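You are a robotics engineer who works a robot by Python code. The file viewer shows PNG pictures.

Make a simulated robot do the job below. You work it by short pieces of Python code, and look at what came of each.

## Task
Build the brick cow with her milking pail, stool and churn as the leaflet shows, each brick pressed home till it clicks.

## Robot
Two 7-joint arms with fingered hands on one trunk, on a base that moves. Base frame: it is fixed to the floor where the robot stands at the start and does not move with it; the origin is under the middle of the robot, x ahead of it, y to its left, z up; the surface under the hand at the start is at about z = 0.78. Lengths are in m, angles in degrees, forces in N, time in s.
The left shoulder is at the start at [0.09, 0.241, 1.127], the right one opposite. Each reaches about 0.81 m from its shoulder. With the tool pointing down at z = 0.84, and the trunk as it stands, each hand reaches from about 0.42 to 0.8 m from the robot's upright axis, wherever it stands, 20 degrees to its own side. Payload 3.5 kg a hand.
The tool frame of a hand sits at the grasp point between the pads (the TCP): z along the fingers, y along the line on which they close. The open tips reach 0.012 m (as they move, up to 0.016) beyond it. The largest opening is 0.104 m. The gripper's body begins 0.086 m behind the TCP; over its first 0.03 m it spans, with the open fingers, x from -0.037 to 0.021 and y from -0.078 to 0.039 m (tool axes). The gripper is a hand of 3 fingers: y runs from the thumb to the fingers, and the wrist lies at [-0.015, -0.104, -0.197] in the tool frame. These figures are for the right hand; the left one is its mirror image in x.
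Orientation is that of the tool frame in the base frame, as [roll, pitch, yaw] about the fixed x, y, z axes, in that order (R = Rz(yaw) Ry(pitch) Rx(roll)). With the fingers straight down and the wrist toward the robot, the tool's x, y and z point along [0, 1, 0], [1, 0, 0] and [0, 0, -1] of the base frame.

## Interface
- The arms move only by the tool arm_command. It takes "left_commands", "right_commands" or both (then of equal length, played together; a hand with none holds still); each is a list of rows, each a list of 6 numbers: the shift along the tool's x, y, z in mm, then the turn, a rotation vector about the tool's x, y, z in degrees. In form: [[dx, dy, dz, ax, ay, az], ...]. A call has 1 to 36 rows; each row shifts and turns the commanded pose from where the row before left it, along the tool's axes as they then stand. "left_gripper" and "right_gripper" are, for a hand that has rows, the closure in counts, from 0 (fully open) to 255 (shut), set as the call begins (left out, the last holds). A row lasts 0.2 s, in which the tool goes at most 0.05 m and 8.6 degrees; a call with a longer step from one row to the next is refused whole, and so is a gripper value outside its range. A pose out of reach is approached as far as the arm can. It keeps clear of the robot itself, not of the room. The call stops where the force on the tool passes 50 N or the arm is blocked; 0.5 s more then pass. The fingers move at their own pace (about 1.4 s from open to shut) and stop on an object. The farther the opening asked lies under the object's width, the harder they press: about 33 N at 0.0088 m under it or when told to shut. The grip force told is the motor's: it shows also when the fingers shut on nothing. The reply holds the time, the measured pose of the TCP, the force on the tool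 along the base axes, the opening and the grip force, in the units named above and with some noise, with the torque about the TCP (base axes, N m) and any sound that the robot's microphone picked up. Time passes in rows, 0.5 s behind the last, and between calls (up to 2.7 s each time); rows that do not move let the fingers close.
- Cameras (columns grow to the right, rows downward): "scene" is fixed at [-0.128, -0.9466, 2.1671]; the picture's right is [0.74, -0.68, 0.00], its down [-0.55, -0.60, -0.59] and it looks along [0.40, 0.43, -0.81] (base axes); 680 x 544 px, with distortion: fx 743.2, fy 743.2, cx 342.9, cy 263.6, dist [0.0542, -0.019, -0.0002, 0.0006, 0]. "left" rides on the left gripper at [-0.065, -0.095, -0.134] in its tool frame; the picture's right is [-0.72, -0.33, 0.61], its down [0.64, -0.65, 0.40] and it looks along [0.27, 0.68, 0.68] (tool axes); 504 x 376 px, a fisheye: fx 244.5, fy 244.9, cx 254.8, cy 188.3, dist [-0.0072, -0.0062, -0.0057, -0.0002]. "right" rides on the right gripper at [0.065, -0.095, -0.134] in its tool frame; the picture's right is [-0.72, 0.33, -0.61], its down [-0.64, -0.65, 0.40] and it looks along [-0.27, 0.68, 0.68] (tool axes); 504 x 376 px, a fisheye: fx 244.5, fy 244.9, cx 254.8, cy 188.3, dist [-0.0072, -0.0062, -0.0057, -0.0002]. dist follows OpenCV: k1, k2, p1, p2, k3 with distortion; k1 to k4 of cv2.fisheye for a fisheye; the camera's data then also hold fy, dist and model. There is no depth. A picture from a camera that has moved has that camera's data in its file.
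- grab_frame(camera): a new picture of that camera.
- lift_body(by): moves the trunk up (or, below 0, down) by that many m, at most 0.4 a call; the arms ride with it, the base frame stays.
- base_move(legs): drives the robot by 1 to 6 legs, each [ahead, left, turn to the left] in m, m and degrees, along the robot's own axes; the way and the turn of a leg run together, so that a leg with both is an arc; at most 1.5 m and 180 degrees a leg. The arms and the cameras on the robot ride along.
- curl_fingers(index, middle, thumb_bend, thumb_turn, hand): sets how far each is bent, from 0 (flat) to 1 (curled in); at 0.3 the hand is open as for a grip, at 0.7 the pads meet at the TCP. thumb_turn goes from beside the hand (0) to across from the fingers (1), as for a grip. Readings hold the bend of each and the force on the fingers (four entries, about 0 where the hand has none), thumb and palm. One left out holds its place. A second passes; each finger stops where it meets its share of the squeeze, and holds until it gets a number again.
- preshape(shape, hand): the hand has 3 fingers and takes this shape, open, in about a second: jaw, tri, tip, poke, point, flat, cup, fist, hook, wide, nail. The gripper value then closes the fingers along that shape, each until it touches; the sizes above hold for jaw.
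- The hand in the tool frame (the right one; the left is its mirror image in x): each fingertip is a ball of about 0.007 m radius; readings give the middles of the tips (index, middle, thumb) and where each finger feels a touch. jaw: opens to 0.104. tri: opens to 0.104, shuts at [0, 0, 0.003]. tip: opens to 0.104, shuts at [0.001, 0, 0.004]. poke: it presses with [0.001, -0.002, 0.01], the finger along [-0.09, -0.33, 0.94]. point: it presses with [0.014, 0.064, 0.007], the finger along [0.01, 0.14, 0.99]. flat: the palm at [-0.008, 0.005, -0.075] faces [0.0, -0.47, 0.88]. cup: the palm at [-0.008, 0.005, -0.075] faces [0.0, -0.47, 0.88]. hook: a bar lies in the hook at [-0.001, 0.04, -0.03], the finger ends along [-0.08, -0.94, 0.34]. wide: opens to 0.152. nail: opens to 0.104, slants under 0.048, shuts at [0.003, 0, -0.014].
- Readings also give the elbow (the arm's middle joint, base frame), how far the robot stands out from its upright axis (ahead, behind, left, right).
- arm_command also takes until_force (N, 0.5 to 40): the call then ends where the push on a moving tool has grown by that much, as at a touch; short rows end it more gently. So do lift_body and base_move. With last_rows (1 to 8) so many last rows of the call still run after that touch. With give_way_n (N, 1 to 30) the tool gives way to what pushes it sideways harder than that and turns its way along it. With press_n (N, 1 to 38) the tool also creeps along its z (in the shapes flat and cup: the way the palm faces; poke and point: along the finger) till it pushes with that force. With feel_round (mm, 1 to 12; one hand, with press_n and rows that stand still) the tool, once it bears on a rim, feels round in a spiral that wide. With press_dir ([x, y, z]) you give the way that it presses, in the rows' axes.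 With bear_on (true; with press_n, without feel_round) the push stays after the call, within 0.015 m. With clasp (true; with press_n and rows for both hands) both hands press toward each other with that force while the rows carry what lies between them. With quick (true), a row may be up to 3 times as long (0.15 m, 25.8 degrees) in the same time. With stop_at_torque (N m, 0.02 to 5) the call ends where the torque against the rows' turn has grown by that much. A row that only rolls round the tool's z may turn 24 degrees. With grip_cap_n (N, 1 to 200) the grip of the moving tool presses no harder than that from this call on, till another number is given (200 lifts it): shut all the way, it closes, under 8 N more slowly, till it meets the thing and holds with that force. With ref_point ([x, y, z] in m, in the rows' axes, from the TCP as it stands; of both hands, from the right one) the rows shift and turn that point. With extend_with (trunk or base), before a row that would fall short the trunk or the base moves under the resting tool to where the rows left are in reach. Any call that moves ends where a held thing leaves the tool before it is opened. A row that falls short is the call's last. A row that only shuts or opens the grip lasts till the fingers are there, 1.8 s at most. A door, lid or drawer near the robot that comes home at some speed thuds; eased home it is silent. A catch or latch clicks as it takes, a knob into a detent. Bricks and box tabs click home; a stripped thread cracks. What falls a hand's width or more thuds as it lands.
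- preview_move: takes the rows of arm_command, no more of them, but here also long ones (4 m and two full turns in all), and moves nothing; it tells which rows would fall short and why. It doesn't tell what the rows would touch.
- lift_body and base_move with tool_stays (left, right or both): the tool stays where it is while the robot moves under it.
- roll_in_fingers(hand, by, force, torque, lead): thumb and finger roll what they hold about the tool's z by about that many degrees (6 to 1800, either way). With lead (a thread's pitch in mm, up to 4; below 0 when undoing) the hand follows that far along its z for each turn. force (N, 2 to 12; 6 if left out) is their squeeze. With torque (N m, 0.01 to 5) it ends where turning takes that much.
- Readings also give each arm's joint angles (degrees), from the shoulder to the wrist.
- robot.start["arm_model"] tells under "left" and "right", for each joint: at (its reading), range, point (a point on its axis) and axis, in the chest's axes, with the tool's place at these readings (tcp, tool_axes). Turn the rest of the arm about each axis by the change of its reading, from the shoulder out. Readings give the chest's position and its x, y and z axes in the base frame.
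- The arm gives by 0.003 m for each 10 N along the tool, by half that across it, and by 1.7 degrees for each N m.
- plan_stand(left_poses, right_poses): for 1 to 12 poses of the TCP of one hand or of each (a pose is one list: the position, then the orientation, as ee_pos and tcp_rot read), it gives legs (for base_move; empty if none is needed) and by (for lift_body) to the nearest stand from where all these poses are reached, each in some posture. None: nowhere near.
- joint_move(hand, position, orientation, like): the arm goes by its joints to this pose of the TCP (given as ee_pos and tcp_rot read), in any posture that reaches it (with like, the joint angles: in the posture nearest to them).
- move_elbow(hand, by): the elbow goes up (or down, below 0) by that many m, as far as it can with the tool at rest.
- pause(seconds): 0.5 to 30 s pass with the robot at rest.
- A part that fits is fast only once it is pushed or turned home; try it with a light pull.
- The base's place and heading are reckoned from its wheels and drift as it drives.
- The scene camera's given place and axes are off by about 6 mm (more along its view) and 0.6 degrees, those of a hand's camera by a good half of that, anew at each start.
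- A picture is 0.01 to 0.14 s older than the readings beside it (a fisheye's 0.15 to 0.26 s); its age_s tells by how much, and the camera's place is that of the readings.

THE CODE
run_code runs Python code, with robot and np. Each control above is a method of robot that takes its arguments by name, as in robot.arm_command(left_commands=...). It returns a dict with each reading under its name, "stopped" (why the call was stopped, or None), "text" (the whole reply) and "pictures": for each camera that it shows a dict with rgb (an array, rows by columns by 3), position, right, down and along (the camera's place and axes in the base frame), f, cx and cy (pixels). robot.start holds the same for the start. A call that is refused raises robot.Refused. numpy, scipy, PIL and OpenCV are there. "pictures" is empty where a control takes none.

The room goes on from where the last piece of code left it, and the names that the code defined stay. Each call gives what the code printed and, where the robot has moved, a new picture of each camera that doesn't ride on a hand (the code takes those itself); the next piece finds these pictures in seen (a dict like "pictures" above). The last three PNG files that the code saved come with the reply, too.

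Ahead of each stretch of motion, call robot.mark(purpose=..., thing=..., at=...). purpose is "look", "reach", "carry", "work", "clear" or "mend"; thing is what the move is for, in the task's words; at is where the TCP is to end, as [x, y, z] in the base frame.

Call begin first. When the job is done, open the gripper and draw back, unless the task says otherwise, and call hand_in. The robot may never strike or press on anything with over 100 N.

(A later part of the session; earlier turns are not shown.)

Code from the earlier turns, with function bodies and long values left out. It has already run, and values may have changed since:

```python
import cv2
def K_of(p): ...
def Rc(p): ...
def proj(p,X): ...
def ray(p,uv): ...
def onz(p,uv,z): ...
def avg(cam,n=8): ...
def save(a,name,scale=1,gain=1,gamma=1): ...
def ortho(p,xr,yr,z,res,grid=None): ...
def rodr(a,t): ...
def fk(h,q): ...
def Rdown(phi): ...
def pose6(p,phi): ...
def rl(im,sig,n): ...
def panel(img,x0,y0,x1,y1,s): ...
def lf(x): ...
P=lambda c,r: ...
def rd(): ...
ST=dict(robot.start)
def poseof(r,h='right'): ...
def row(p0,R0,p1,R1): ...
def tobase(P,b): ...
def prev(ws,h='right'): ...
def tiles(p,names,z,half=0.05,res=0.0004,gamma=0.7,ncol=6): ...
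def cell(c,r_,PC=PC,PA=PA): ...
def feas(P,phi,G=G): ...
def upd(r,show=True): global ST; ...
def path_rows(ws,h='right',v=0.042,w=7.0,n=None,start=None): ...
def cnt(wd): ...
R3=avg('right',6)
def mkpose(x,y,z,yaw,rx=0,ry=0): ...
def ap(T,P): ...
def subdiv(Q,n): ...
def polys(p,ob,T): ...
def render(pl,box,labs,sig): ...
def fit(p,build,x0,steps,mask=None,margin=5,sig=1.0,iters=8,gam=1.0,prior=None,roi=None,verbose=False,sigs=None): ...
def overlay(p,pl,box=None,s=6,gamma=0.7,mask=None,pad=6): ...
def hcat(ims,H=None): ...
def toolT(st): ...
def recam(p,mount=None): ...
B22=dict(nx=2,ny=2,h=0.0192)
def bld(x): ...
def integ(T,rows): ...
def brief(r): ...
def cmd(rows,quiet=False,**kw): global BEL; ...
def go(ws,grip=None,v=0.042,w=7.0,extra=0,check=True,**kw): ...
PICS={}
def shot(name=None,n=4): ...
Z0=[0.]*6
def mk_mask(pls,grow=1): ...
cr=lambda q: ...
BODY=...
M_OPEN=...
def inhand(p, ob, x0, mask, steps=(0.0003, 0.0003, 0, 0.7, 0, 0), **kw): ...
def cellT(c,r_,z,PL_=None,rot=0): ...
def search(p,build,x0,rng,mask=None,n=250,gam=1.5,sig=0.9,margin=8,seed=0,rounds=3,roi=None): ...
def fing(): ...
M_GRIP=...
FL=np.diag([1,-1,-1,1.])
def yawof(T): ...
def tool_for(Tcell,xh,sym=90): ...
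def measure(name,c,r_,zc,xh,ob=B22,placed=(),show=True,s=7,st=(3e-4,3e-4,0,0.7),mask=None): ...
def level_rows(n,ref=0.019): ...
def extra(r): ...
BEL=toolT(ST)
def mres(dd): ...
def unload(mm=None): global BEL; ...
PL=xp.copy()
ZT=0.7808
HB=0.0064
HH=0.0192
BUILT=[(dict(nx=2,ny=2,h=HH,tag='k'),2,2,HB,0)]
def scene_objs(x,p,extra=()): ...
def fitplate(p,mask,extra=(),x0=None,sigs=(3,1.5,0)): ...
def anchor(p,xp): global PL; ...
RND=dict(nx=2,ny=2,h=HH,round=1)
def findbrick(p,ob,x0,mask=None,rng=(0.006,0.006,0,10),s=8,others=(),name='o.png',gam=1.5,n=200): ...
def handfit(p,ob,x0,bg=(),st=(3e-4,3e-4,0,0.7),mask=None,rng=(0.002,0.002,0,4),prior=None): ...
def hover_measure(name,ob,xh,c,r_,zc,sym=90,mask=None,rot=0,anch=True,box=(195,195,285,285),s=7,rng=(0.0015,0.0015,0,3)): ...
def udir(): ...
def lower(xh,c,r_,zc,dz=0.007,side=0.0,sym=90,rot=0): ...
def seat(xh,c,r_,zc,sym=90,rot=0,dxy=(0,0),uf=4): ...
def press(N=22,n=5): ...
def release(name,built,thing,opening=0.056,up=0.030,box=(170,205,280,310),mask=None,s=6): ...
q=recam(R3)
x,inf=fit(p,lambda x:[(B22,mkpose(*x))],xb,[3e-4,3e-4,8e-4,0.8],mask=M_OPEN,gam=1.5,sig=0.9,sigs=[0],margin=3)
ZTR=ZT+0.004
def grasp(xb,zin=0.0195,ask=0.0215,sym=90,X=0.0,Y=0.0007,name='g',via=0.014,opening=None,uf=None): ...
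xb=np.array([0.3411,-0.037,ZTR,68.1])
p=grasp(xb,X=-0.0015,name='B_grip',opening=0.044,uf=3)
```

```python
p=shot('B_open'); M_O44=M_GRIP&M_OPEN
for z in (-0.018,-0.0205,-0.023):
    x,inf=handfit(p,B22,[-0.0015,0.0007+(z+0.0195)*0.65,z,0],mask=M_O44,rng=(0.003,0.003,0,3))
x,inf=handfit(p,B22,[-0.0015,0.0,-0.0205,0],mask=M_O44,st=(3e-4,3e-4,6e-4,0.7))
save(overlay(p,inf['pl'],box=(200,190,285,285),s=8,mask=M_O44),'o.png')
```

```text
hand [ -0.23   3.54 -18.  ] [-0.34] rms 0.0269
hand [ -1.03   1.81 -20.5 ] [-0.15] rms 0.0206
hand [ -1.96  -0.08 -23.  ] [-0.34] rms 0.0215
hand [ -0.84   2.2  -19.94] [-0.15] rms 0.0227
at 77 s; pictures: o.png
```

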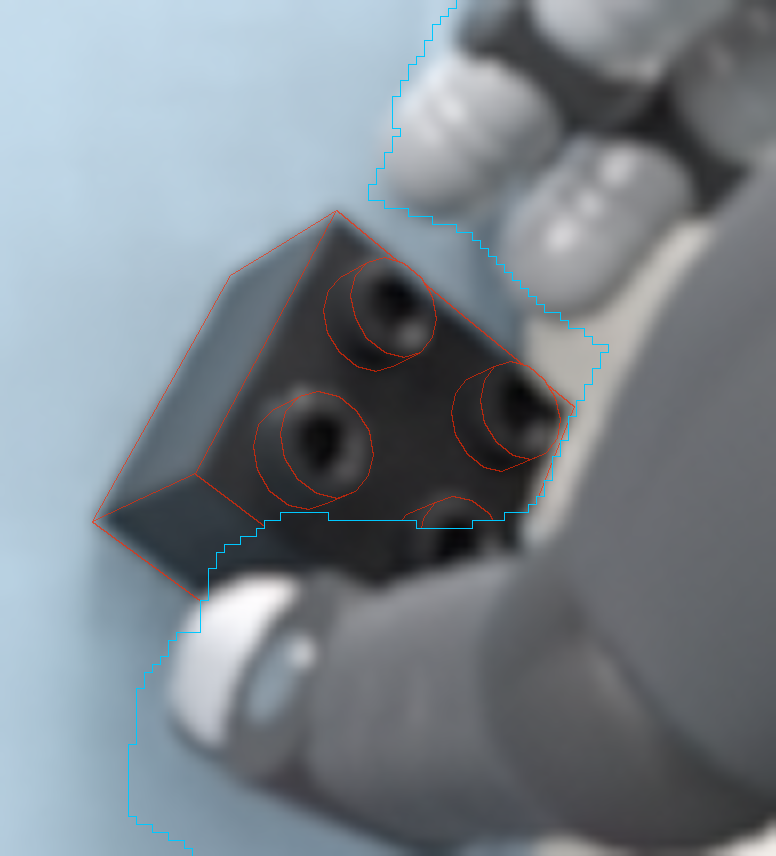

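```python
r=cmd([[2.5,-1.2,0,0,0,0],Z0,Z0,Z0],right_gripper=cnt(0.0215)); fing()
p=shot('B_grip')
xh,inf=handfit(p,B22,[-0.003,0.0007,-0.0195,0])
save(overlay(p,inf['pl'],box=(205,205,280,270),s=8,mask=M_GRIP),'o.png')
```

```text
t 78.5 stop None p [0.3422, -0.0336, 0.8056] [-179.8, -0.1, 68.0] p-bel [-1.1, -2.3, 0.3] F [0.5, 0.6, 1.3] T [0.01, 0.0, 0.01] w 0.0262 24.4 {'right_mean force': [0.09, -0.27, 0.41], 'right_touch': [[0.0051, 0.0172, 0.0035], [-0.0112, 0.0154, 0.0032], [0.0015, -0.0153, 0.0023]]}
tips [[4.1, 20.8, 3.1], [-11.1, 21.6, 3.3], [0.2, -19.5, 1.4]] ff [17.3, 8.7, 0.1, 0.1, 26.0, 0.0] bend [0.6, 0.6, 0.59, 1.0]
hand [ -1.22  -2.5  -19.5 ] [-1.86] rms 0.1112
at 78 s; pictures: scene, o.png
```

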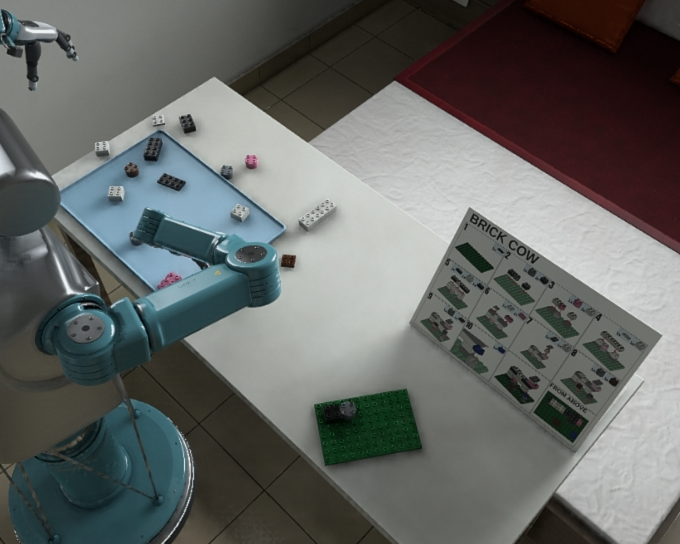

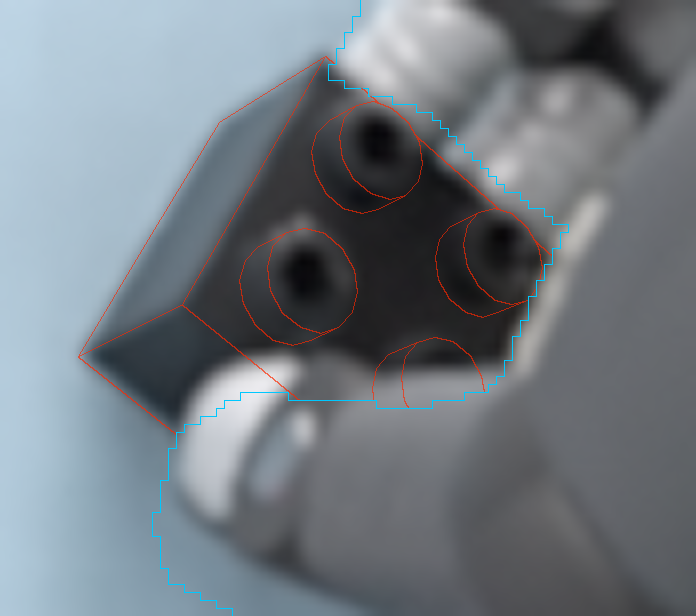

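```python
M_GRIP=mk_mask([BODY,cr([(272,400),(280,358),(312,336),(390,340),(420,335),(443,285),(478,225),(540,165),(665,100),(665,410),(530,470),(490,487),(430,470),(385,475),(280,425)]),
   cr([(348,208),(362,172),(380,130),(420,95),(460,50),(540,0),(600,-35),(665,0),(665,110),(480,225),(455,270),(425,250),(392,220)])],0)
M_GRIP2=cv2.erode(M_GRIP.astype(np.uint8),np.ones((5,5),np.uint8))>0
Tt=tool_for(cellT(8,2,HB,rot=180),[-0.002,0,-0.0205,68-yawof(BEL@FL)],360)
Tt=cellT(8,2,HB,rot=180)@np.linalg.inv(mkpose(-0.002,0,-0.0205,0))@FL
robot.mark(purpose='carry',thing='black 2x2 brick (front foot)',at=[float(v) for v in Tt[:3,3]])
go([(BEL[:3,3]+[0,0.002,0.026],BEL[:3,:3])],v=0.02); fing()
p=shot('B_lift'); xh,inf=handfit(p,B22,[-0.002,-0.001,-0.0205,0])
save(overlay(p,inf['pl'],box=(205,205,280,270),s=8,mask=M_GRIP),'o.png')
```

```text
t 79.6 stop None p [0.3428, -0.0292, 0.8328] [-179.8, -0.1, 68.0] p-bel [-0.5, 0.1, 1.5] F [-0.4, 0.9, -0.2] T [0.01, 0.01, 0.01] w 0.0273 22.0 {'right_touch': [[0.0055, 0.016, 0.0043], [-0.0118, 0.0162, 0.0039], [-0.0002, -0.0145, 0.0023]]}
tips [[4.6, 20.7, 3.4], [-10.3, 20.0, 4.0], [-0.2, -19.4, 1.7]] ff [12.0, 6.1, 0.0, 0.0, 18.0, 0.0] bend [0.6, 0.59, 0.59, 1.0]
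hand [ -1.36  -2.56 -20.5 ] [1.23] rms 0.0264
at 80 s; pictures: scene, o.png
```

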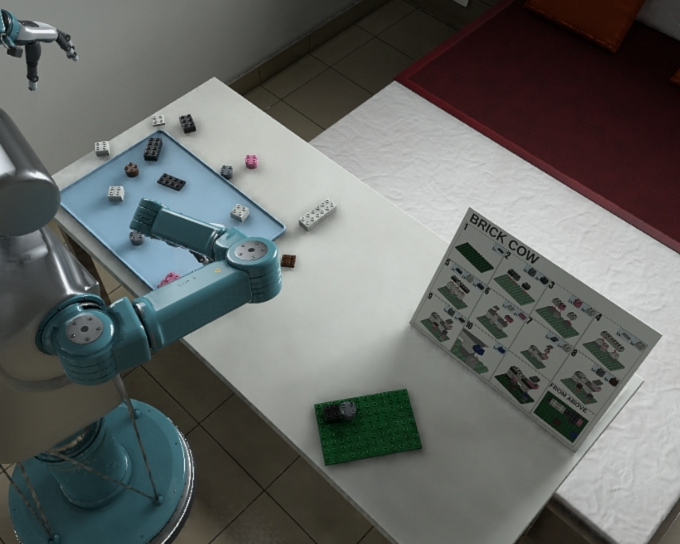

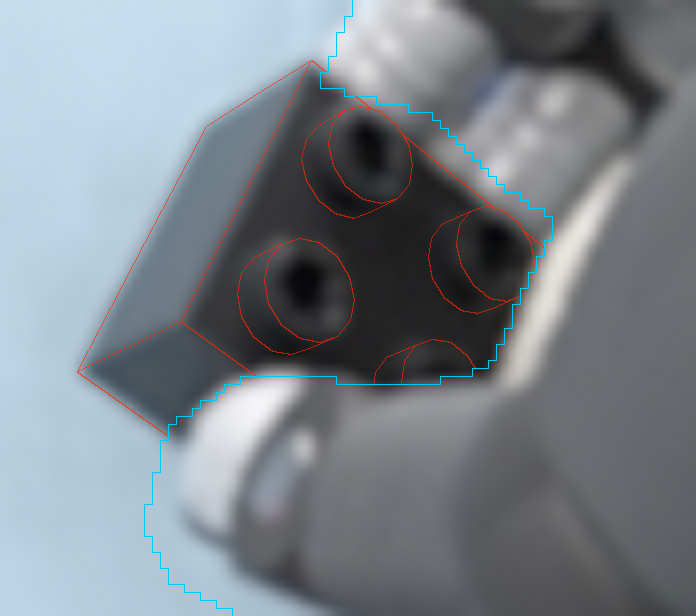

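```python
Tt=cellT(8,2,HB,rot=180)@np.linalg.inv(mkpose(*xh))@FL
go([([0.355,-0.15,0.858],Rdown(-2)),([0.385,-0.45,0.855],Rdown(50)),(Tt[:3,3]+[0,0,0.018],Tt[:3,:3])],extra=1); fing()
xh=hover_measure('B_over',B22,xh,8,2,HB)
p=PICS['B_over']
x6,inf=handfit(p,B22,list(xh)+[0,0],bg=scene_objs(np.r_[PL[:2],ZT-(BEL[2,3]-p['T'][2,3]),PL[3]],p),st=(3e-4,3e-4,6e-4,0.7,1,1),rng=(0,)*6)
```

```text
t 83.3 stop None p [0.3776, -0.5244, 0.8269] [179.9, 0.0, 146.8] p-bel [4.9, -2.1, 1.2] F [-0.3, -0.6, -0.5] T [0.03, -0.02, 0.01] w 0.0273 21.1 {'right_touch': [[0.0043, 0.0158, 0.0032], [-0.0112, 0.0165, 0.0039], [0.0004, -0.0163, 0.0025]]}
tips [[5.1, 20.0, 3.1], [-10.3, 20.0, 4.0], [-0.2, -19.4, 1.7]] ff [11.5, 5.8, 0.0, 0.0, 17.4, 0.0] bend [0.6, 0.6, 0.59, 1.0]
plate [  0.3285  -0.5289   0.7798 -32.0266] 0.0294
hand [ -1.46  -2.14 -20.5 ] [-1.46] rms 0.0296
rel [ 3.44 -0.82 18.96] -2.62
hand [ -0.34  -0.21 -19.72] [-2.21  4.66 -2.48] rms 0.0295
at 83 s; pictures: scene, o.png
```

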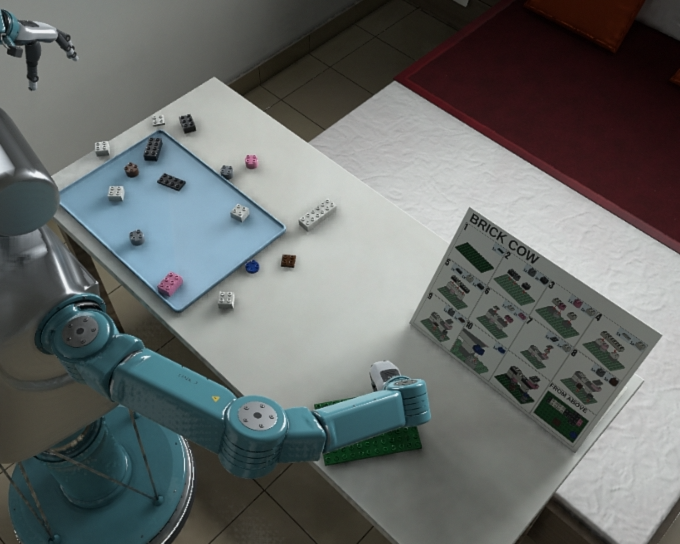

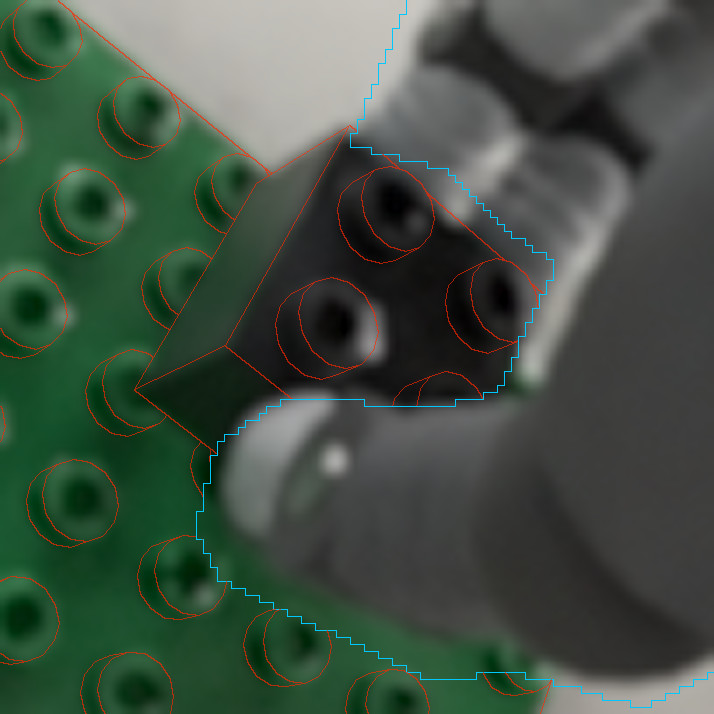

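```python
def replate(name,ob,xh,c,r_,zc,mask=None,rot=0,show=False):
    mask=M_GRIP2 if mask is None else mask
    p=shot(name); F=p['T']@FL
    xp,i1=fitplate(p,mask,extra=[(ob,F@mkpose(*xh))],sigs=(1.5,0))
    rel=np.linalg.inv(cellT(c,r_,zc,xp,rot))@F@mkpose(*xh); print('plate',xp.round(4),round(i1['rms'],4),'rel',(rel[:3,3]*1000).round(2),round((yawof(rel)+45)%90-45,2))
    if show: save(overlay(p,i1['pl'],box=(195,195,285,285),s=6,mask=mask),'o.png')
    anchor(p,xp); return rel
xh=np.array([-0.001,-0.001,-0.0193,-0.5])
lower(xh,8,2,HB)
rel=replate('B_low',B22,xh,8,2,HB)
assert np.abs(rel[:2,3]).max()<0.003
seat(xh,8,2,HB)
robot.mark(purpose='work',thing='black 2x2 brick (front foot)',at=[float(v) for v in BEL[:3,3]-[0,0,0.004]])
r=press()
```

```text
t 84.2 stop None p [0.3729, -0.5206, 0.8122] [-179.9, 0.1, 148.6] p-bel [1.6, -1.5, -1.3] F [-0.3, 0.1, 0.6] T [-0.04, 0.0, 0.0] w 0.0273 20.7 {'right_touch': [[0.0046, 0.0155, 0.0026], [-0.011, 0.0155, 0.0037], [-0.0001, -0.0155, 0.0016]]}
plate [  0.3317  -0.5294   0.7789 -32.1202] 0.0306 rel [-3.03 -1.26  8.94] 0.09
Traceback (most recent call last):
  File "code50", line 12, in <module>
    assert np.abs(rel[:2,3]).max()<0.003
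           ^^^^^^^^^^^^^^^^^^^^^^^^^^^^^
AssertionError
at 84 s; pictures: scene
```

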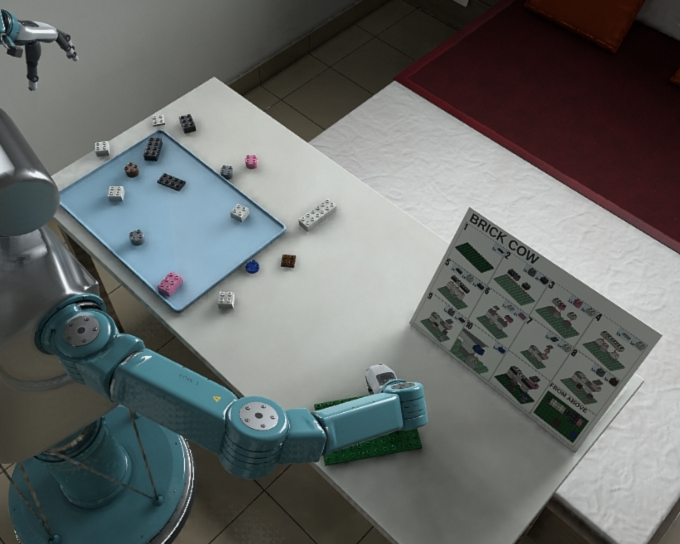

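```python
lower(xh,8,2,HB,dz=0.0062)
rel=replate('B_low2',B22,xh,8,2,HB)
assert np.abs(rel[:2,3]).max()<0.002
seat(xh,8,2,HB)
robot.mark(purpose='work',thing='black 2x2 brick (front foot)',at=[float(v) for v in BEL[:3,3]-[0,0,0.004]])
r=press()
```

```text
t 84.9 stop None p [0.375, -0.5196, 0.8118] [179.9, 0.2, 148.5] p-bel [0.5, 0.0, -0.9] F [1.1, 0.2, -0.6] T [0.03, 0.01, -0.01] w 0.0273 20.5 {'right_touch': [[0.0045, 0.0158, 0.0037], [-0.0109, 0.0156, 0.0041], [-0.0003, -0.0153, 0.0019]]}
plate [  0.3328  -0.5293   0.7826 -32.1494] 0.0305 rel [-0.87 -0.65  4.38] 0.03
seat: stopped in row 6 ( h0 4.4 reading dz -3.7 F [0.1, 0.3, 1.0] heard None
t 87.8 stop None p [0.3781, -0.5194, 0.8035] [179.4, 0.4, 148.3] p-bel [1.0, 1.7, -4.6] F [-3.7, -1.6, 20.5] T [-0.01, -0.01, 0.0] w 0.0282 25.2 {'right_mean force': [-2.04, -0.91, 13.4], 'right_touch': [[0.0061, 0.0141, 0.0026], [-0.011, 0.0147, 0.0035], [-0.0001, -0.016, 0.0017]], 'heard': 'click'}
tips [[5.5, 19.3, 3.6], [-11.0, 20.6, 3.2], [0.1, -21.6, 1.7]] ff [14.4, 7.9, 0.0, 0.0, 25.4, 0.0] bend [0.61, 0.61, 0.58, 1.0]
at 88 s; pictures: scene
```

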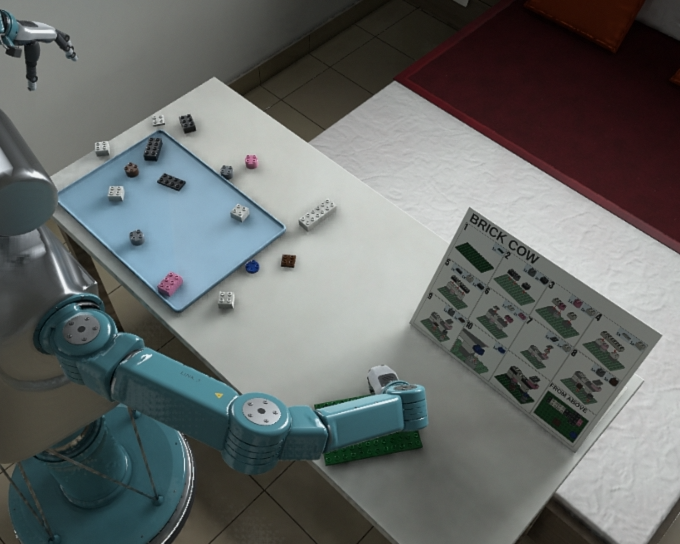

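```python
release('B_done',(dict(nx=2,ny=2,h=HH,tag='k'),8,2,HB,0),'black 2x2 brick (front foot)',s=5)
robot.mark(purpose='reach',thing='white 2x2 brick (hind leg)',at=[0.312,-0.113,0.8])
go([([0.375,-0.47,0.865],Rdown(56)),([0.335,-0.2,0.868],Rdown(50)),([0.312,-0.113,0.84],Rdown(48))],extra=3)
p=shot('wa_hov'); xb=findbrick(p,B22,[0.312,-0.113,ZT,48],name='o2.png',s=6)
```

```text
t 88.7 stop None p [0.3768, -0.5192, 0.8043] [179.8, 0.2, 148.6] p-bel [-1.2, 0.2, -7.8] F [-1.0, 0.9, 5.8] T [0.04, 0.0, 0.02] w 0.0276 23.7 {'right_touch': [[0.0049, 0.0159, 0.0032], [-0.0108, 0.0167, 0.0028], [0.0004, -0.0159, 0.0016]]}
t 91.5 stop None p [0.3771, -0.5206, 0.8309] [180.0, 0.1, 148.6] p-bel [0.4, -1.4, -3.4] F [0.2, -0.2, -0.4] T [-0.01, 0.02, 0.02] w 0.0542 0.1 {}
plate [  0.334   -0.531    0.78   -31.1744] 0.0284
off [ 0.27 -0.17  0.  ] -0.2
off [ 0.    0.   -0.41] 0.0
t 94.6 stop None p [0.312, -0.1138, 0.8429] [179.6, 0.1, 137.9] p-bel [0.0, -0.8, 2.9] F [-0.5, 0.6, 0.4] T [0.0, -0.03, 0.03] w 0.0542 0.0 {'right_mean force': [-0.06, 0.16, -0.03]}
brick [ 0.3056 -0.1097  0.7808 46.026 ] rms 0.0694 sd [1.0e-04 1.0e-04 0.0e+00 2.5e-01]
at 95 s; pictures: scene, o.png, o2.png
```

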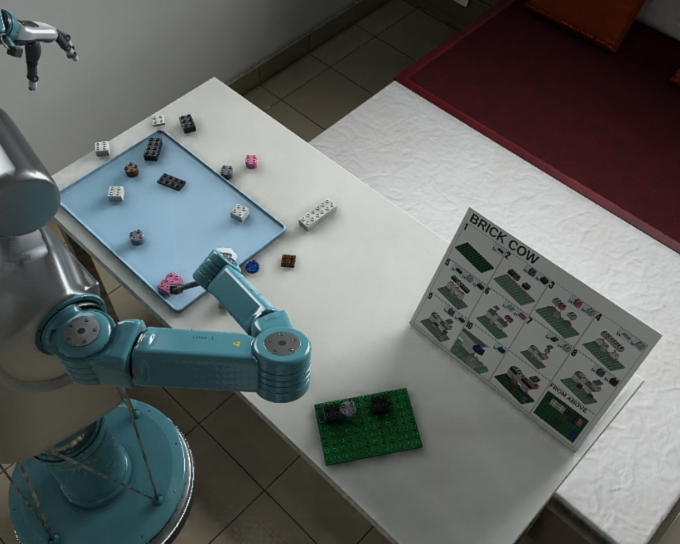

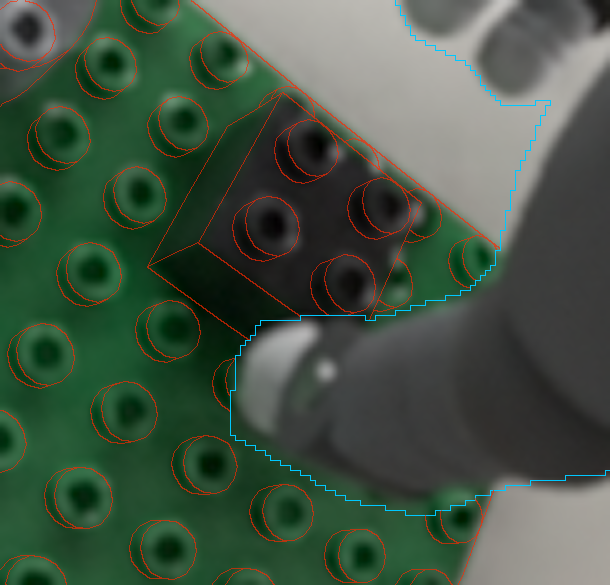

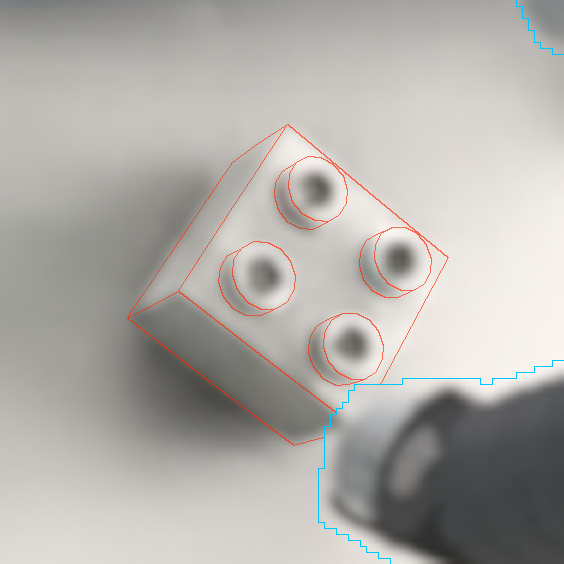

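```python
def fuse(k=0.7):
    T=toolT(ST); BEL[:3,3]+=k*(T[:3,3]-BEL[:3,3]); BEL[:3,:3]=T[:3,:3]
fuse(); p['T']=BEL.copy(); p=recam(p); xb=findbrick(p,B22,xb,name='o2.png',s=4,rng=(0.002,0.002,0,2),n=40)
p=grasp(xb,zin=0.017,name='wa_grip')
xh,inf=handfit(p,B22,[0,0,-0.017,0])
def placeT(xh,c,r_,zc,rot=180): return cellT(c,r_,zc,rot=rot)@np.linalg.inv(mkpose(*xh[:4]))@FL
Tt=placeT(xh,2,2,HB+HH)
robot.mark(purpose='carry',thing='white 2x2 brick (hind leg)',at=[float(v) for v in Tt[:3,3]])
p0=BEL[:3,3].copy()
go([(p0+[0,-0.002,0.025],BEL[:3,:3]),([0.305,-0.3,0.858],Rdown(53)),(Tt[:3,3]+[0.002,0.01,0.028],Tt[:3,:3]),(Tt[:3,3]+[0,0,0.014],Tt[:3,:3])],extra=3); fing()
xh=hover_measure('wa_over',B22,xh,2,2,HB+HH)
```

```text
brick [ 0.3069 -0.1097  0.7808 45.5276] rms 0.0665 sd [1.00e-04 1.00e-04 0.00e+00 2.53e-01]
t 95.9 stop None p [0.3071, -0.1082, 0.7973] [-180.0, 0.0, 135.4] p-bel [-0.3, 1.0, -0.5] F [0.0, 0.3, -0.1] T [-0.01, -0.03, -0.02] w 0.0542 0.0 {}
t 97.2 stop None p [0.3071, -0.1082, 0.7973] [-180.0, 0.0, 135.4] p-bel [-0.3, 1.0, -0.5] F [0.5, 0.3, 0.5] T [-0.02, 0.01, 0.0] w 0.0257 27.6 {'right_mean force': [-0.05, -0.11, -0.08], 'right_touch': [[0.0046, 0.0169, 0.0023], [-0.0112, 0.0172, 0.0023], [-0.0002, -0.015, 0.0025]]}
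tips [[5.0, 20.9, 3.0], [-10.9, 21.2, 2.8], [-0.2, -18.9, 2.6]] ff [19.3, 10.2, 0.0, 0.0, 29.4, 0.1] bend [0.6, 0.6, 0.59, 1.0]
hand [ -2.54  -3.4  -17.  ] [0.7] rms 0.0784
t 100.4 stop None p [0.2909, -0.4736, 0.8376] [-179.9, -0.3, 147.7] p-bel [-0.9, -1.6, 0.2] F [0.7, 0.0, 0.6] T [0.03, 0.03, 0.01] w 0.026 15.2 {'right_mean force': [0.06, -0.27, -0.27], 'right_touch': [[0.0051, 0.0149, 0.0035], [-0.0102, 0.0161, 0.0051], [0.0, -0.0154, 0.0024]]}
tips [[6.9, 20.7, 4.6], [-11.4, 19.4, 4.6], [-0.3, -20.7, 3.4]] ff [10.2, 4.9, 0.1, 0.0, 15.2, 0.0] bend [0.6, 0.6, 0.59, 1.0]
plate [  0.335   -0.5302   0.7802 -30.7636] 0.0342
hand [ -2.71  -0.65 -17.  ] [1.71] rms 0.054
rel [-0.15 -3.44 14.6 ] 0.6
at 100 s; pictures: scene, o2.png, o.png
```

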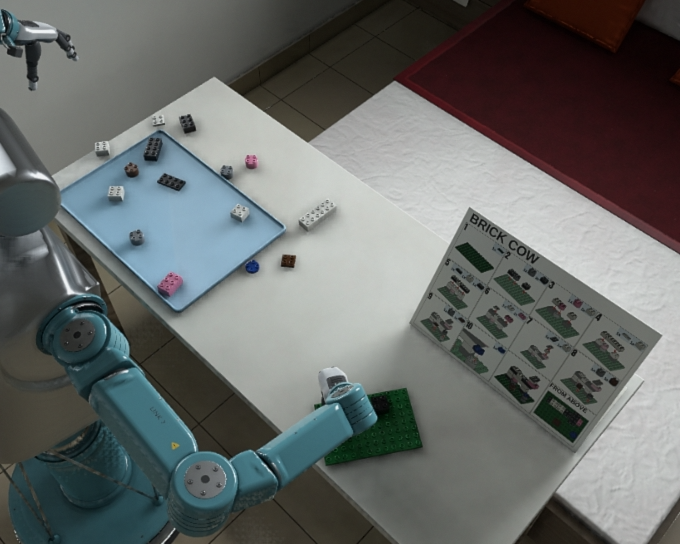

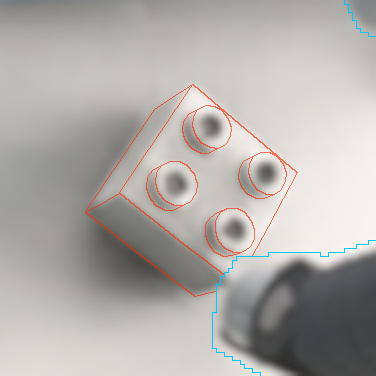

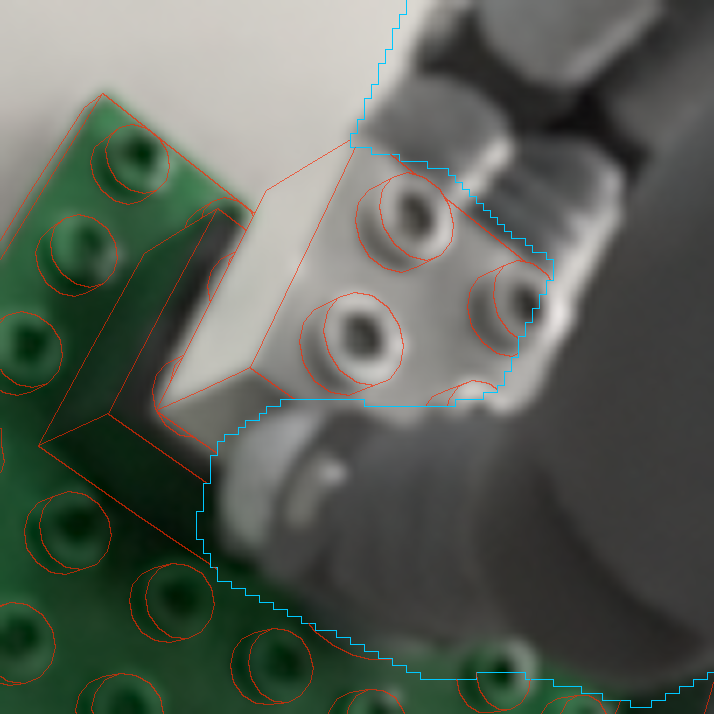

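```python
def lower(xh,c,r_,zc,dz=0.007,side=0.0,sym=90,rot=0,extra=3):
    Tt=tool_for(cellT(c,r_,zc,rot=rot),xh,sym); P_=Tt[:3,3]; R_=Tt[:3,:3]; h0=BEL[2,3]-P_[2]
    ws=[(P_+[0,0,dz],R_)]
    if side: ws=[(P_+[0,0,min(h0-0.003,0.026)]+side*udir(),R_),(P_+[0,0,0.015]+side*udir(),R_),(P_+[0,0,dz]+0.6*side*udir(),R_)]
    elif h0>dz+0.01: ws=[(P_+[0,0,dz+0.006],R_)]+ws
    return go(ws,v=0.014,extra=extra,quiet=True)
def put(name,ob,xh,c,r_,zc,thing,side=0.0,rot=0,N=22,mask=None,sym=90,dxy=(0,0),n=5):
    lower(xh,c,r_,zc,side=side,rot=rot,sym=sym)
    rel=replate(name,ob,xh,c,r_,zc,rot=rot,mask=mask)
    assert np.abs(rel[:2,3]).max()<0.004 and rel[2,3]>0.0035
    if np.abs(rel[:2,3]).max()>0.002:
        lower(xh,c,r_,zc,dz=0.0065,rot=rot,sym=sym); rel=replate(name,ob,xh,c,r_,zc,rot=rot,mask=mask)
        assert np.abs(rel[:2,3]).max()<0.002
    seat(xh,c,r_,zc,rot=rot,sym=sym,dxy=dxy)
    robot.mark(purpose='work',thing=thing,at=[float(v) for v in BEL[:3,3]-[0,0,0.004]])
    return press(N,n)
xh=np.array([-0.0024,0.0,-0.0163,1.2])
r=put('wa_low',B22,xh,2,2,HB+HH,'white 2x2 brick (hind leg)')
```

```text
plate [  0.3352  -0.5305   0.7808 -30.9263] 0.0267 rel [-0.4  -0.06  7.02] 0.16
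seat: stopped in row 6 ( h0 7.0 reading dz -2.2 F [-0.5, -0.3, -0.1] heard None
t 104.7 stop None p [0.2945, -0.4678, 0.8211] [179.9, 0.1, 147.5] p-bel [-0.1, -1.2, -7.0] F [-2.4, -1.7, 21.8] T [-0.06, 0.05, 0.04] w 0.0269 18.5 {'right_mean force': [-2.16, -0.82, 12.83], 'right_touch': [[0.0057, 0.014, 0.0028], [-0.0113, 0.0145, 0.0027], [-0.0005, -0.0166, 0.0021]], 'heard': 'click'}
tips [[6.6, 18.0, 3.3], [-11.4, 19.3, 3.1], [0.4, -21.4, 2.8]] ff [13.2, 5.6, 0.0, 0.1, 22.0, 0.0] bend [0.62, 0.61, 0.59, 1.0]
at 105 s; pictures: scene
```

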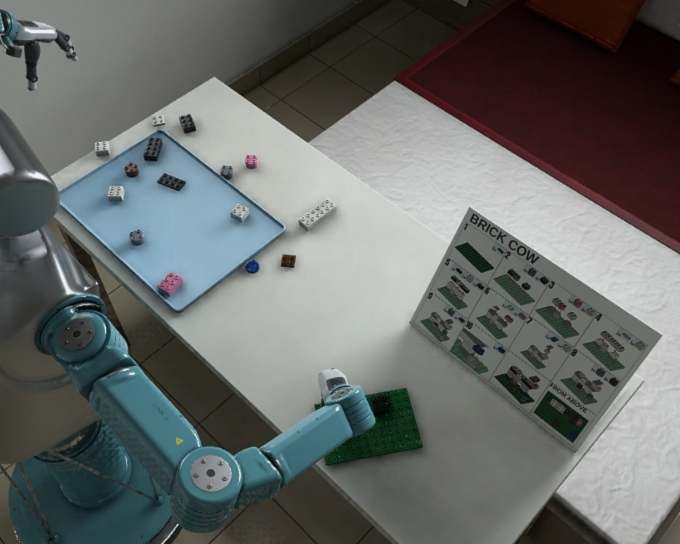

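```python
W22=lambda t:dict(nx=2,ny=2,h=HH,tag=t)
release('wa_done',(W22('w'),2,2,HB+HH,0),'white 2x2 brick (hind leg)',s=4); BEL[:]=toolT(ST)
robot.mark(purpose='reach',thing='white 2x2 brick (front leg)',at=[0.485,0.06,0.802])
go([([0.31,-0.41,0.875],Rdown(55)),([0.44,-0.05,0.875],Rdown(27)),([0.485,0.058,0.843],Rdown(18))],extra=3); fuse()
p=shot('wb_hov'); xb=findbrick(p,B22,[0.485,0.06,ZTR,18],name='o2.png',s=5)
save(ortho(p,(0.43,0.57),(-0.01,0.13),0.793,0.0003,0.02),'o3.png')
```

```text
t 105.5 stop None p [0.2953, -0.4682, 0.8233] [-179.9, -0.1, 147.5] p-bel [0.8, -0.4, -7.0] F [0.1, 1.0, 4.6] T [0.05, -0.03, 0.01] w 0.026 17.4 {'right_touch': [[0.0054, 0.0155, 0.0047], [-0.0112, 0.0146, 0.0037], [0.0003, -0.0171, 0.0026]]}
t 108.5 stop None p [0.2935, -0.4697, 0.8492] [-179.8, -0.2, 147.8] p-bel [-1.9, -1.5, -4.1] F [-0.8, 0.9, 0.1] T [0.03, -0.05, 0.01] w 0.0549 0.0 {}
plate [  0.3344  -0.5305   0.7837 -31.3379] 0.0318
off [0.29 0.32 0.  ] -0.8
off [0.   0.   0.61] 0.0
t 112.3 stop None p [0.4856, 0.059, 0.8444] [-179.9, 0.1, 108.0] p-bel [0.6, 1.0, 1.4] F [1.6, 0.3, -0.8] T [-0.02, 0.0, 0.01] w 0.0549 0.1 {'right_mean force': [0.01, 0.3, -0.09]}
brick [ 0.4845  0.0608  0.7848 17.4399] rms 0.0683 sd [0.     0.     0.     0.2077]
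at 112 s; pictures: scene, o.png, o2.png, o3.png
```

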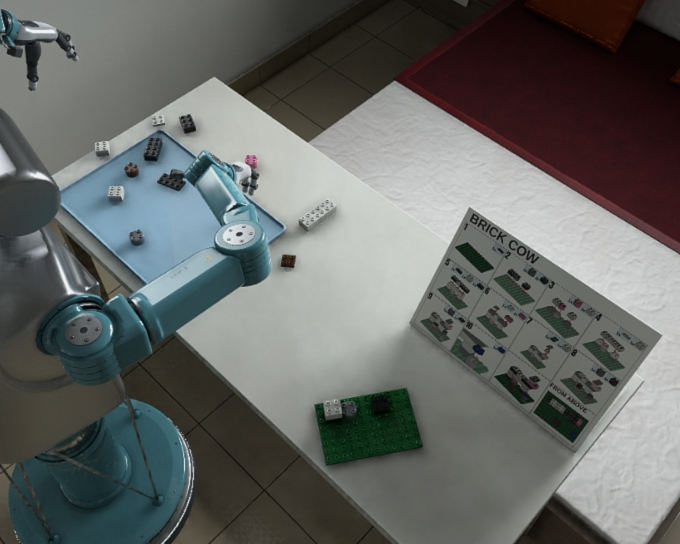

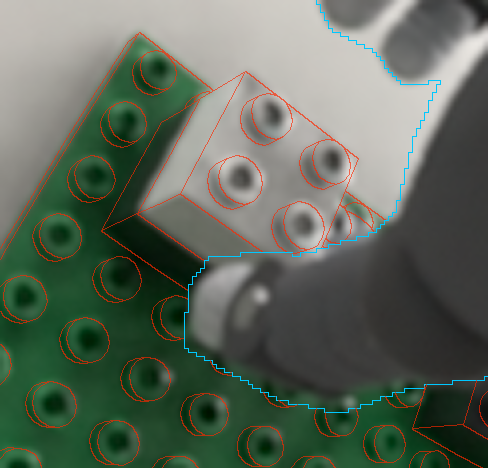

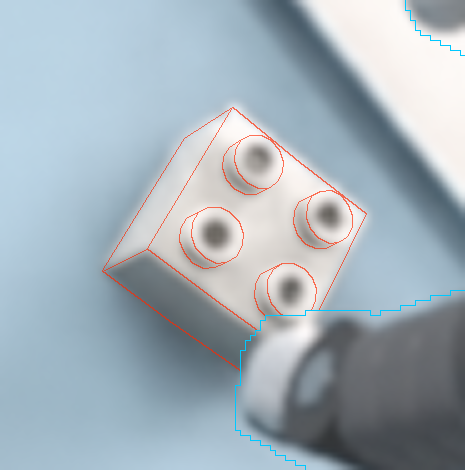

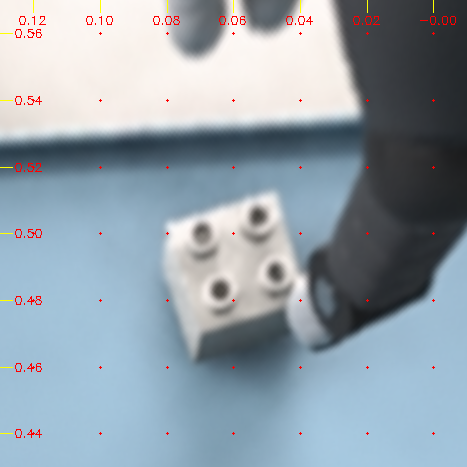

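```python
p=grasp(xb,zin=0.0175,name='wb_grip',opening=0.044)
xh=np.array([-0.001,0,-0.017,0.7])
Tt=placeT(xh,8,2,HB+HH)
robot.mark(purpose='carry',thing='white 2x2 brick (front leg)',at=[float(v) for v in Tt[:3,3]])
p0=BEL[:3,3].copy()
go([(p0+[-0.001,-0.002,0.028],BEL[:3,:3]),([0.44,-0.2,0.865],Rdown(35)),(Tt[:3,3]+[0.004,0.02,0.030],Tt[:3,:3]),(Tt[:3,3]+[0,0,0.016],Tt[:3,:3])],extra=3); fing()
xh=hover_measure('wb_over',B22,xh,8,2,HB+HH,s=6)
```

```text
t 113.7 stop None p [0.4861, 0.0624, 0.8024] [-180.0, 0.0, 107.5] p-bel [0.9, 1.4, 0.1] F [1.0, -0.9, 0.1] T [-0.03, 0.03, 0.03] w 0.0437 0.0 {}
t 115.0 stop None p [0.4862, 0.0623, 0.8027] [-180.0, 0.0, 107.5] p-bel [1.0, 1.3, 0.4] F [0.7, 0.4, 0.5] T [0.02, 0.01, 0.01] w 0.0234 18.8 {'right_mean force': [0.21, 0.06, -0.01], 'right_touch': [[0.0058, 0.0164, 0.0034], [-0.0111, 0.0162, 0.0038], [-0.0005, -0.0166, 0.0025]]}
tips [[6.0, 20.2, 4.2], [-10.4, 20.1, 4.1], [-0.4, -20.5, 2.8]] ff [16.8, 9.3, 0.0, 0.0, 26.0, 0.0] bend [0.61, 0.6, 0.59, 1.0]
t 119.2 stop None p [0.3772, -0.5193, 0.8399] [179.7, 0.1, 147.8] p-bel [-0.4, -0.0, 0.5] F [0.0, -0.2, -0.1] T [0.02, -0.03, -0.02] w 0.0265 17.2 {'right_mean force': [0.13, -0.24, -0.21], 'right_touch': [[0.0059, 0.015, 0.0042], [-0.0117, 0.0146, 0.004], [0.0011, -0.0163, 0.003]]}
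tips [[6.0, 20.2, 4.2], [-10.4, 20.1, 4.1], [1.2, -21.3, 2.9]] ff [10.1, 5.6, 0.1, 0.1, 15.7, 0.0] bend [0.61, 0.6, 0.59, 1.0]
plate [  0.3342  -0.5312   0.7822 -31.567 ] 0.0461
hand [  1.11  -1.05 -17.  ] [-1.1] rms 0.0563
rel [-2.44  1.91 14.58] -1.57
at 119 s; pictures: scene, o.png
```

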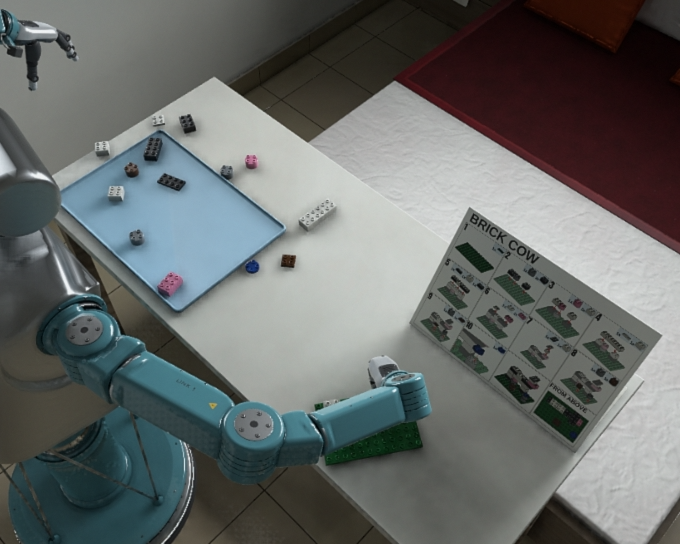

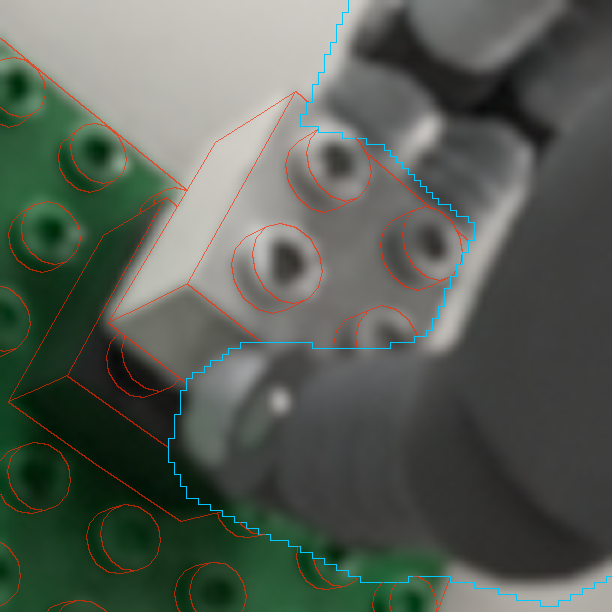

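```python
def blend(xh,rnd=False,k=0.5,yaw0=0.4,ky=0.4):
    t=np.array(ST['right_fingertips']); yf=(2*t[0,1]+t[1,1])/3+(0.0013 if rnd else 0); Yf=-(yf+t[2,1])/2
    Yf=0.5*Yf+0.5*0.0003
    dY=k*(Yf-xh[1]); dz=dY/0.72; x=np.array(xh,float)+[0.35*dz,dY,dz,0]
    if not rnd: x[3]+=ky*(yaw0-x[3])
    print('blend',(x[:3]*1000).round(2),x[3].round(2),'Yf',round(Yf*1000,2)); return x
xh=blend(xh)
r=put('wb_low',B22,xh,8,2,HB+HH,'white 2x2 brick (front leg)')
```

```text
blend [  1.47  -0.31 -15.97] -0.5 Yf 0.43
plate [  0.3343  -0.5317   0.7807 -31.4782] 0.0376 rel [-0.22  0.33  7.14] -0.09
seat: stopped in row 8 ( h0 7.1 reading dz -3.2 F [-0.4, 0.0, 1.2] heard None
t 123.9 stop None p [0.3795, -0.521, 0.8206] [179.5, 0.2, 148.9] p-bel [0.8, 0.4, -5.7] F [-2.8, -0.7, 20.1] T [-0.02, 0.0, 0.03] w 0.0269 21.3 {'right_mean force': [-2.34, -1.11, 13.52], 'right_touch': [[0.0048, 0.0149, 0.0031], [-0.0114, 0.014, 0.0029], [0.0002, -0.0173, 0.0027]], 'heard': 'click'}
tips [[5.9, 19.0, 3.5], [-11.4, 18.7, 2.7], [0.6, -21.7, 2.9]] ff [13.6, 7.5, 0.1, 0.0, 23.2, 0.0] bend [0.62, 0.61, 0.58, 1.0]
at 124 s; pictures: scene
```

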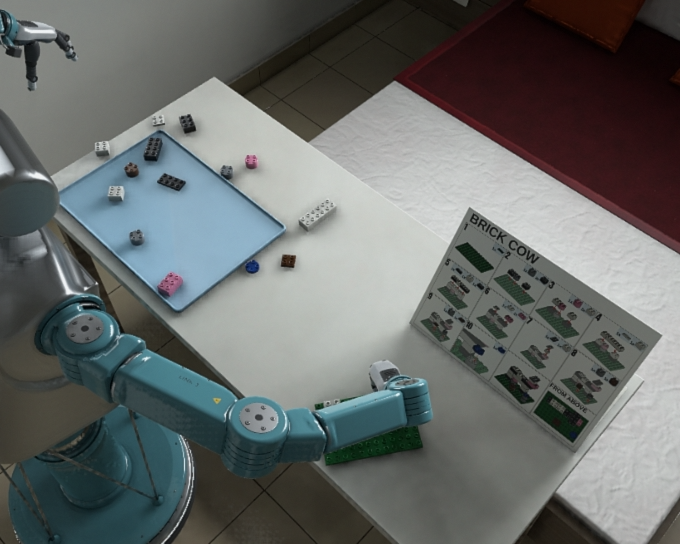

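```python
release('wb_done',(W22('w'),8,2,HB+HH,0),'white 2x2 brick (front leg)',s=4,up=0.045); BEL[:]=toolT(ST)
L5=avg('left',6)
save(ortho(L5,(0.12,0.68),(0.08,0.56),0.80,0.0006,0.05),'o2.png',gamma=0.8)
```

```text
t 124.8 stop None p [0.3811, -0.5206, 0.8215] [179.6, -0.1, 149.2] p-bel [1.7, 0.4, -7.5] F [-0.2, 0.7, 7.1] T [0.02, -0.02, -0.01] w 0.0257 16.8 {'right_touch': [[0.0058, 0.0149, 0.0038], [-0.0113, 0.0147, 0.0044], [0.0008, -0.0174, 0.0033]]}
t 127.9 stop None p [0.381, -0.5221, 0.8633] [179.6, 0.0, 149.2] p-bel [-0.0, -1.2, -3.2] F [0.1, -0.9, 0.0] T [0.01, -0.01, 0.02] w 0.0542 0.0 {}
plate [  0.3354  -0.5311   0.7826 -31.5892] 0.0384
off [ 0.36 -0.04  0.  ] -0.4
off [0.   0.   0.31] 0.0
at 128 s; pictures: scene, o.png, o2.png
```

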